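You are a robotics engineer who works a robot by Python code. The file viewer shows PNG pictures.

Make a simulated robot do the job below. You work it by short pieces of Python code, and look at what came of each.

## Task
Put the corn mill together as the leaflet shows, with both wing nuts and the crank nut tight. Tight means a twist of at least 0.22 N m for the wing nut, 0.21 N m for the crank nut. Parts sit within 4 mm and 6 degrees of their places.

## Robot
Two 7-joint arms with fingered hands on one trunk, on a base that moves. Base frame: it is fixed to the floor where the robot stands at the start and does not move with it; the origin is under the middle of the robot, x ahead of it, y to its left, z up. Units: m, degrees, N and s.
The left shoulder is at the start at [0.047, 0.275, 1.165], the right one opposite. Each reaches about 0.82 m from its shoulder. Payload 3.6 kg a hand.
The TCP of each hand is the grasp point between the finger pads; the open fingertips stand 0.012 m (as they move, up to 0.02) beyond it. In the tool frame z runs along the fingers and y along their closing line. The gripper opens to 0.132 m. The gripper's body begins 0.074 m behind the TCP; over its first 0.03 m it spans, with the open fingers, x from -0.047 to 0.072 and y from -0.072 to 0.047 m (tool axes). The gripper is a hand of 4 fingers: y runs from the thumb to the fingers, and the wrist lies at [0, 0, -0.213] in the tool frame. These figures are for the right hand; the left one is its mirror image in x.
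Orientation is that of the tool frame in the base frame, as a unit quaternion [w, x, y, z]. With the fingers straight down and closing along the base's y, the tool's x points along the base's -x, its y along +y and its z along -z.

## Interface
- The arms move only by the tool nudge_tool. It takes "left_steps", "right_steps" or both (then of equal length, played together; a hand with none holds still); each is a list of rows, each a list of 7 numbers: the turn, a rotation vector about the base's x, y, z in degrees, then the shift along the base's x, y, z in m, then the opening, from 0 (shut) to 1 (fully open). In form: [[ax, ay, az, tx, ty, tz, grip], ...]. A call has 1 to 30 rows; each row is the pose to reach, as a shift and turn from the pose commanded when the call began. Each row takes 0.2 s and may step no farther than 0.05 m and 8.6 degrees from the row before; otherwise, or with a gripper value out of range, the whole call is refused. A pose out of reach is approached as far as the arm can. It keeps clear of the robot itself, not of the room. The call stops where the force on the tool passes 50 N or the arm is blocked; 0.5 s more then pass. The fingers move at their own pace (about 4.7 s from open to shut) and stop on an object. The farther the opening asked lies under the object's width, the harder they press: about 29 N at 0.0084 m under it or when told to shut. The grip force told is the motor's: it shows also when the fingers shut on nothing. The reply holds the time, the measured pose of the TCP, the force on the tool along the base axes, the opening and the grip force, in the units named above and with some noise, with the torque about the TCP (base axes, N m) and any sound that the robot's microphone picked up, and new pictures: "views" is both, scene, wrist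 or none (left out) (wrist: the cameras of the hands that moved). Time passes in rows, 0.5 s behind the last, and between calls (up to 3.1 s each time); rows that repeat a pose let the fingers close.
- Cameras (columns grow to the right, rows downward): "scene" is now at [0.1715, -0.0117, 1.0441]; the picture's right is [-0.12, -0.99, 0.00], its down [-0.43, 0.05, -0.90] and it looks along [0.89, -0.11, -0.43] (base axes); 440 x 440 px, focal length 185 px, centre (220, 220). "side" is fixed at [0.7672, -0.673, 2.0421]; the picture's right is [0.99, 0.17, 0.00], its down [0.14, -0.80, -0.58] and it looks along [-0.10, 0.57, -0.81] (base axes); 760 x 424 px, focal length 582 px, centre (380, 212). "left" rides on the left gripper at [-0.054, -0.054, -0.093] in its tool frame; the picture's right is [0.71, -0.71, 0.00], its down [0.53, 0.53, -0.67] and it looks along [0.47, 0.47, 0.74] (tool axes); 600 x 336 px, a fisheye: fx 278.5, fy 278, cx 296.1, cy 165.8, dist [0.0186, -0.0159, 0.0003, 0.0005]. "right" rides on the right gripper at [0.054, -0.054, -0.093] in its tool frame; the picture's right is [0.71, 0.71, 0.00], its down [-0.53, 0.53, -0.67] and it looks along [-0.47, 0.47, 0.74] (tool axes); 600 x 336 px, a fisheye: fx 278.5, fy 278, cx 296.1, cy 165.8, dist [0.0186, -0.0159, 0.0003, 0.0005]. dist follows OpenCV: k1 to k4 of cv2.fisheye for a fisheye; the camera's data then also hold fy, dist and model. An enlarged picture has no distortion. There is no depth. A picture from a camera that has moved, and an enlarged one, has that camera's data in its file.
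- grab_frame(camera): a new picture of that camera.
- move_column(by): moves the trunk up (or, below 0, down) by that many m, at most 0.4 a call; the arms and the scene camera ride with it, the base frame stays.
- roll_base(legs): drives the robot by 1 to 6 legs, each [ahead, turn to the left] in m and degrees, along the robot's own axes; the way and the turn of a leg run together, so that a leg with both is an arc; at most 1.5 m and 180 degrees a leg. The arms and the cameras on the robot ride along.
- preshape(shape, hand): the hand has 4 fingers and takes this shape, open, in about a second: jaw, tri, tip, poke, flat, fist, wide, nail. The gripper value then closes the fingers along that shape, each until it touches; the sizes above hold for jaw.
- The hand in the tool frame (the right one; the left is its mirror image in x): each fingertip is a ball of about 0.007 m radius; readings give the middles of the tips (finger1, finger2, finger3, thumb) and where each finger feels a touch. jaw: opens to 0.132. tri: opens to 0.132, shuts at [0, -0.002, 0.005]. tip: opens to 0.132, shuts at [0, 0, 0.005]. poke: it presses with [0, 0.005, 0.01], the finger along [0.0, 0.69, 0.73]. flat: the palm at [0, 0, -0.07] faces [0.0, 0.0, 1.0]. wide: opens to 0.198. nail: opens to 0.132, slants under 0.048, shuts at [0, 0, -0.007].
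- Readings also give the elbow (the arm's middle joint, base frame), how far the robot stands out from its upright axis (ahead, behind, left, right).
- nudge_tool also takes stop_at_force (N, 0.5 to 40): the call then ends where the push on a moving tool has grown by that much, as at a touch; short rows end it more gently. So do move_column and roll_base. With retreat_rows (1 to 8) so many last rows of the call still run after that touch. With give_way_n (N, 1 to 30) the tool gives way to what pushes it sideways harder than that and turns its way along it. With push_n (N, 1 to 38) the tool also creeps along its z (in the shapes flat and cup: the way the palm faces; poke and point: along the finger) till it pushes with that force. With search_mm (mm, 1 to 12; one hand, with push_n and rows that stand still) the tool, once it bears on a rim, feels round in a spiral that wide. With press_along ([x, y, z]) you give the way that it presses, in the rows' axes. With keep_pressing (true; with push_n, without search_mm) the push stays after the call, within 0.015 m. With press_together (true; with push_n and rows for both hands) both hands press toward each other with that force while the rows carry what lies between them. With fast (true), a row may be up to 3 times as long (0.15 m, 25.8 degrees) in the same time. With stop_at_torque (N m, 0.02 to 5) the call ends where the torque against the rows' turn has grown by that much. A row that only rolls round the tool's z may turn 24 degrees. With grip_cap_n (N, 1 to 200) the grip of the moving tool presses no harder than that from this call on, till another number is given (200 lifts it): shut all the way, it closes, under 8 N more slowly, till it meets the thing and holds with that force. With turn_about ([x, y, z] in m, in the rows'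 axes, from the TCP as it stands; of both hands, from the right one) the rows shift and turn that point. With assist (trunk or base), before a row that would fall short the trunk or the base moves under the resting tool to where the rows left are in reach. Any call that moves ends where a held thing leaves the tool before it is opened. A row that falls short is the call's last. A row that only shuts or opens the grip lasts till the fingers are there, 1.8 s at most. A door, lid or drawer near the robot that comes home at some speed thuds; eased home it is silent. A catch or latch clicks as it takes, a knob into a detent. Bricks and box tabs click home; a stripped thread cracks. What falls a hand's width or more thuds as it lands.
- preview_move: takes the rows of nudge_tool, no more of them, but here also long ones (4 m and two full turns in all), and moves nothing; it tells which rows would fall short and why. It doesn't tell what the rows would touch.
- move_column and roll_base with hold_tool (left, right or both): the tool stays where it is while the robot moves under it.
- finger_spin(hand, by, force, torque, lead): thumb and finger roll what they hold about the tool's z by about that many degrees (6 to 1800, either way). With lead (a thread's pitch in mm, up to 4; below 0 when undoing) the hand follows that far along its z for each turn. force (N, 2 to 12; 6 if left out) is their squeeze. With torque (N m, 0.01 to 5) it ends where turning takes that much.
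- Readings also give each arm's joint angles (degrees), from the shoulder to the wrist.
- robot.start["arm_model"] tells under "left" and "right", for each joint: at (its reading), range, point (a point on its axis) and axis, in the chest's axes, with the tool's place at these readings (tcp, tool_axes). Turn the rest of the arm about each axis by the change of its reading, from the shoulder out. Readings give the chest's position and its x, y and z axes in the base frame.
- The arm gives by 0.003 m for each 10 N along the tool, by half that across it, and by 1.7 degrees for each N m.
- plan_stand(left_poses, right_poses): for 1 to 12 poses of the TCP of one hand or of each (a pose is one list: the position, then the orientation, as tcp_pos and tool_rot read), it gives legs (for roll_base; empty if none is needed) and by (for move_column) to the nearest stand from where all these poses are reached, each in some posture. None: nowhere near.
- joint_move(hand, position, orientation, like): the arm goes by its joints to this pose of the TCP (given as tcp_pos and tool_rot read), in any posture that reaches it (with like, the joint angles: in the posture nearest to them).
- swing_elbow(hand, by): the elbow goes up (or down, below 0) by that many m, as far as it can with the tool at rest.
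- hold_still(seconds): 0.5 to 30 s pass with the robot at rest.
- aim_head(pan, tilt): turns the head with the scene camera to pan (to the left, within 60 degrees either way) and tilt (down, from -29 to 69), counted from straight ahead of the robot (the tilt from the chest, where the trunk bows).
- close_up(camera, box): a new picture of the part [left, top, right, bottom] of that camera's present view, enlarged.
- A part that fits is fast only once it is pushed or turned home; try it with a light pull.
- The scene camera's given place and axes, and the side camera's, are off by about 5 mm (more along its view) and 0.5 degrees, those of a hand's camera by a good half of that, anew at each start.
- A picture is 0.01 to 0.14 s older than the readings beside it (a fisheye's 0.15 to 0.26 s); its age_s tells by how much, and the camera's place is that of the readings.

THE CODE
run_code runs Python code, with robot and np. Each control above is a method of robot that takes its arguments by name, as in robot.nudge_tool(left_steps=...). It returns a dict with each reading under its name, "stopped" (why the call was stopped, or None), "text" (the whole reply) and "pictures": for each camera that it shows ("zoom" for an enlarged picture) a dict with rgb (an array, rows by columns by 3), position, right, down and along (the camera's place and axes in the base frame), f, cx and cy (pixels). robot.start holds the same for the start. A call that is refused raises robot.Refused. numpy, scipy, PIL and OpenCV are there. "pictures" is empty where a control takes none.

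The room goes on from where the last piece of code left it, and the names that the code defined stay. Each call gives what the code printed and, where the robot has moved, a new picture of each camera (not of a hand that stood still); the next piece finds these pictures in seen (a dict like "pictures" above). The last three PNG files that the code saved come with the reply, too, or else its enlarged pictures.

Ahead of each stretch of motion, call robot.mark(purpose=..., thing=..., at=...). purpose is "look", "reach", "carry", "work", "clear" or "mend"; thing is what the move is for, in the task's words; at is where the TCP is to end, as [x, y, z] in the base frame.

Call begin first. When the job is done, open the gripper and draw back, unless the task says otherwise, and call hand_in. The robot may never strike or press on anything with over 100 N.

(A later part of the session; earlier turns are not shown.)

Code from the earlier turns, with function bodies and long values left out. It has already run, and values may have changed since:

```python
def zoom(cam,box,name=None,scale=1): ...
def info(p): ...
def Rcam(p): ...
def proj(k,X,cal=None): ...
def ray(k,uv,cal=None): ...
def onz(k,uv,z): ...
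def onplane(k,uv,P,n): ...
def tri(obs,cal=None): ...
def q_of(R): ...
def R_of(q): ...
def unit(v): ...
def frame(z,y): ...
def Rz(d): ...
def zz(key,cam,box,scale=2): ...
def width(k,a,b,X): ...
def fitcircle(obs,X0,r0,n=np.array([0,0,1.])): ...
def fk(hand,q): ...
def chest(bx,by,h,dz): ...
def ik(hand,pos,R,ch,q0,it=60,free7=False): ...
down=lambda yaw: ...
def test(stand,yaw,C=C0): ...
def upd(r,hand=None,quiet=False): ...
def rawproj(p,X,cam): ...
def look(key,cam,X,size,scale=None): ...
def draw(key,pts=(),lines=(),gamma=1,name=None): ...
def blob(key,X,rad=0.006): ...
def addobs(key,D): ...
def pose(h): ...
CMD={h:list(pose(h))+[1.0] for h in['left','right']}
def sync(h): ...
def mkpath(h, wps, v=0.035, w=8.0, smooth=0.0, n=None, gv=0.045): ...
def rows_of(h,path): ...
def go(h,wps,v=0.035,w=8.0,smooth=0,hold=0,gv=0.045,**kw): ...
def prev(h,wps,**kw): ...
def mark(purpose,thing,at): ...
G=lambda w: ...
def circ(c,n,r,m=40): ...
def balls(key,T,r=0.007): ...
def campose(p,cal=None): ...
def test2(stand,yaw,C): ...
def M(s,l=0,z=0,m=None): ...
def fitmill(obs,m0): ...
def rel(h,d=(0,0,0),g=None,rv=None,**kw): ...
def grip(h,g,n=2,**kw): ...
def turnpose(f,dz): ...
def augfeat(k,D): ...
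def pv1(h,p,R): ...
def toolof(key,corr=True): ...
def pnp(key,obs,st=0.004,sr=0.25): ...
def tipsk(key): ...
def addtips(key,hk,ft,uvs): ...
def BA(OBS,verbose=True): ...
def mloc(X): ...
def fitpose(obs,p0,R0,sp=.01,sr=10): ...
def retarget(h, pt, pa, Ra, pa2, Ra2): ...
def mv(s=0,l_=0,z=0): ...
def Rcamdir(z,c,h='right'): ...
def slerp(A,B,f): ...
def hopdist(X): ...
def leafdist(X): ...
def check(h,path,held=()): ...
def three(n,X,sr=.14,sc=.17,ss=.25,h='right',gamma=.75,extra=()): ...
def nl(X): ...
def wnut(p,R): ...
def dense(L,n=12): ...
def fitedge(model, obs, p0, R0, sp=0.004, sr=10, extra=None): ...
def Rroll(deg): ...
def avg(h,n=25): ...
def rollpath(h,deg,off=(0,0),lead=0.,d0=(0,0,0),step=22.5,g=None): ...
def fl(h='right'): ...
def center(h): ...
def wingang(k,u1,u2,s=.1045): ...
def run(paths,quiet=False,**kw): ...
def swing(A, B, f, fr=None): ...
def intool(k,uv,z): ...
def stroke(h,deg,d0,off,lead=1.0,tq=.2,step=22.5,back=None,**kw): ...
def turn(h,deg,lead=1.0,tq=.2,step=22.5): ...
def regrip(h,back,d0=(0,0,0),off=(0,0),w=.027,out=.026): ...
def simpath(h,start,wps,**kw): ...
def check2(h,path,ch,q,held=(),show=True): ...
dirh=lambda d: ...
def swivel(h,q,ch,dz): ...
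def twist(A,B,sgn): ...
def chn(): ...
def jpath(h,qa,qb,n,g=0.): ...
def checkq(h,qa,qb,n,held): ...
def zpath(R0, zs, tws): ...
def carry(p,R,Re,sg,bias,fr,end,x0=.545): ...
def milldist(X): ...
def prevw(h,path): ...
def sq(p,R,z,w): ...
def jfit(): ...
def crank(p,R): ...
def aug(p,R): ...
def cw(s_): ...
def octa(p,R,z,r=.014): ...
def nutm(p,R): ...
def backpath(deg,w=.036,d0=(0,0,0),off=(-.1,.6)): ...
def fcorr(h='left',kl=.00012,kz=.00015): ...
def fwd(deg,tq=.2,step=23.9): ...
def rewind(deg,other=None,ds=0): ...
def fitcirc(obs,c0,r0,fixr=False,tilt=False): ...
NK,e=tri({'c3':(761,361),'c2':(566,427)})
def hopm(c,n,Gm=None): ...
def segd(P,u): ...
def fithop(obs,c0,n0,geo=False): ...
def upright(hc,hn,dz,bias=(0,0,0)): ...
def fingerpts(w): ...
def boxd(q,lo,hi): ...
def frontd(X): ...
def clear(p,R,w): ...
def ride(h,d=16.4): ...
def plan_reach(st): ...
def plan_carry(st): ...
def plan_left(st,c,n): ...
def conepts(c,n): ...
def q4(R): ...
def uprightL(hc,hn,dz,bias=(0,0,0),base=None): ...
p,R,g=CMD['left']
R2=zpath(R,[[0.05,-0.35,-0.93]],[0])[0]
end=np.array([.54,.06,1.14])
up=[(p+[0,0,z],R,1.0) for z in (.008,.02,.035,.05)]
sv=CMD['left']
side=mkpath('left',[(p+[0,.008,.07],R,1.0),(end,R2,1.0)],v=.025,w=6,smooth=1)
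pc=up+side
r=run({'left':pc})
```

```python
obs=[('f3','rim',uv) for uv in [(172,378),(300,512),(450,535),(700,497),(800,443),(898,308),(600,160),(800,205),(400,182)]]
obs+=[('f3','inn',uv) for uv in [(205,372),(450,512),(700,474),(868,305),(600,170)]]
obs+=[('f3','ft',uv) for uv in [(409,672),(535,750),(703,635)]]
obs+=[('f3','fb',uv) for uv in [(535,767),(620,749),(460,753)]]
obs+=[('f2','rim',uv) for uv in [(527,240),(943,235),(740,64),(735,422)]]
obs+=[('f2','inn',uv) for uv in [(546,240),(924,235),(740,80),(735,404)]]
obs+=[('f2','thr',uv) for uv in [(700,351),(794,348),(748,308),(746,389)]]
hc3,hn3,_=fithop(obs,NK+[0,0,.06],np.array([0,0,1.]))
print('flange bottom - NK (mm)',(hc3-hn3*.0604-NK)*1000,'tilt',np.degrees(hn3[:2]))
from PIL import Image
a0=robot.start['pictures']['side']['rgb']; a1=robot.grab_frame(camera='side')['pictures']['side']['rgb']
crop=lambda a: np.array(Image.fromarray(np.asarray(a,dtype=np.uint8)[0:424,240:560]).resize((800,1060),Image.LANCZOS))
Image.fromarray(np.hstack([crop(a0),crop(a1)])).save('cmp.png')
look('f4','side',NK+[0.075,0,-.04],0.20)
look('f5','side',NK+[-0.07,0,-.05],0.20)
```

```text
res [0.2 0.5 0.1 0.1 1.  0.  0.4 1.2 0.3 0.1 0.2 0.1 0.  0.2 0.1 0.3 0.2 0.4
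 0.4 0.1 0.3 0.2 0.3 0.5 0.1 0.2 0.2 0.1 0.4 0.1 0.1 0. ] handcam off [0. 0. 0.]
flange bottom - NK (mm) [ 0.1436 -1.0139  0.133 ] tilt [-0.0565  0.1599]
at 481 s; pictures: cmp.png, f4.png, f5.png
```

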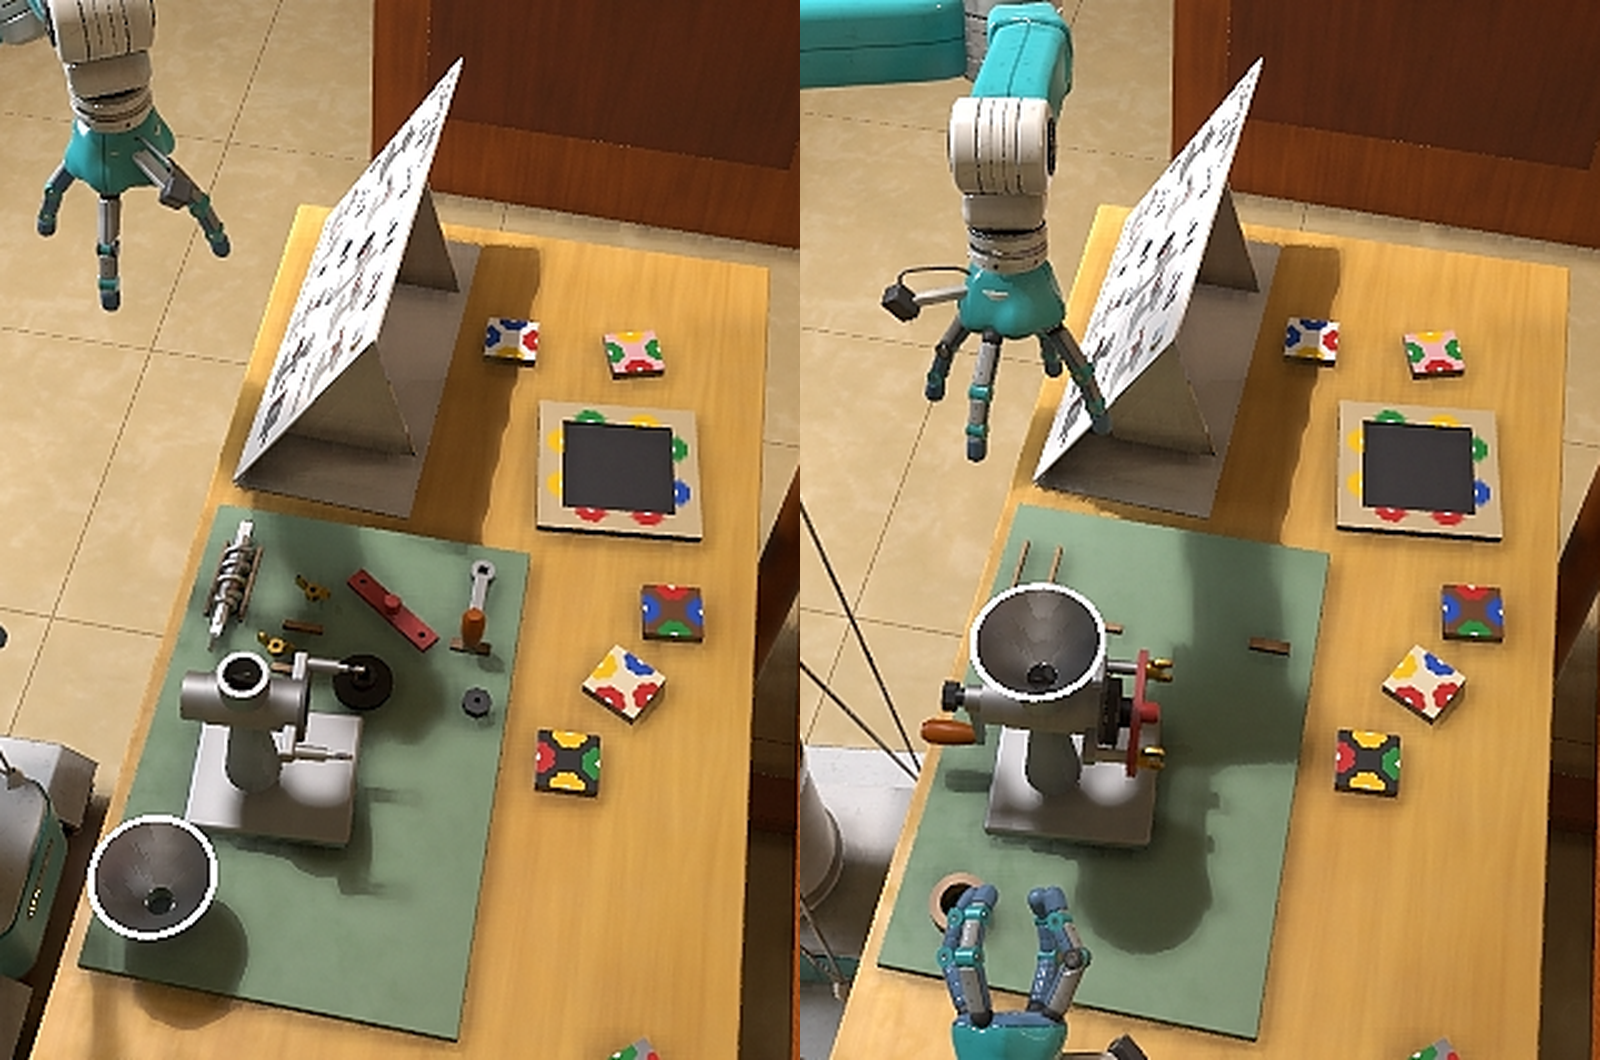

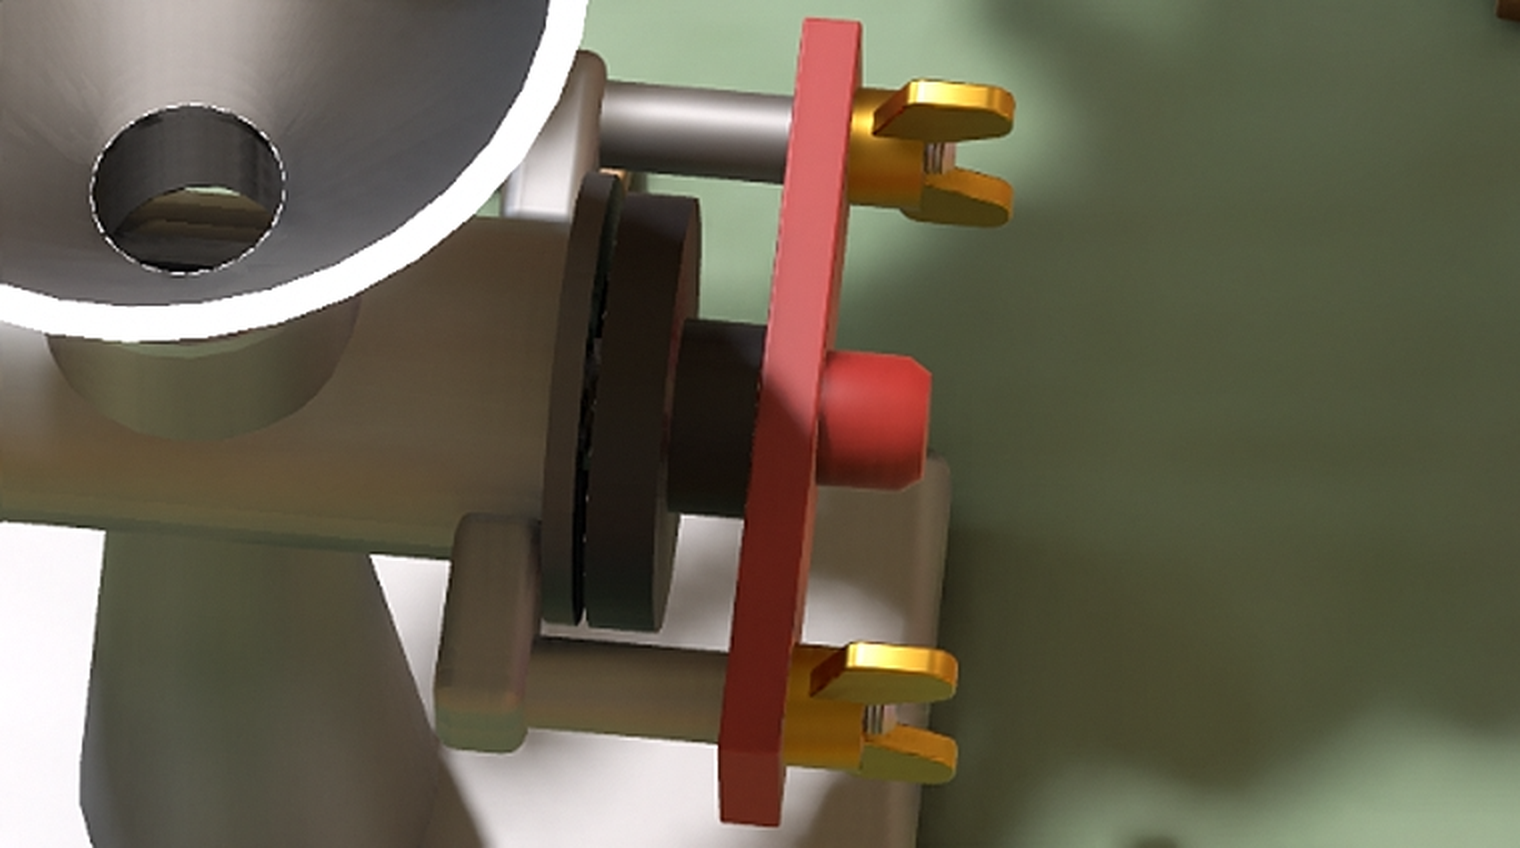

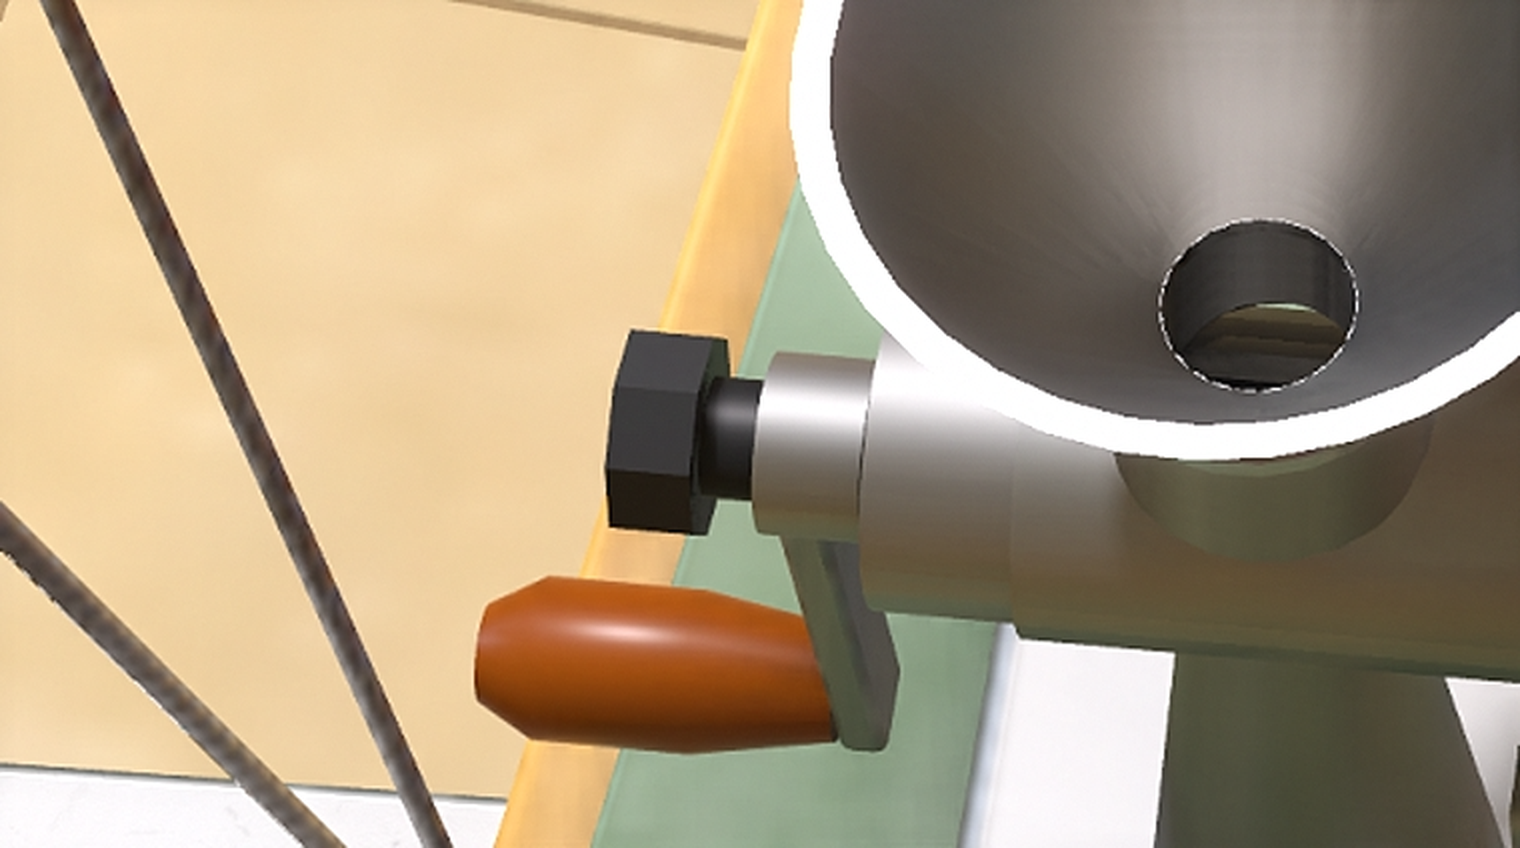

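Request:
hand_in()

```text
Handed in.
```

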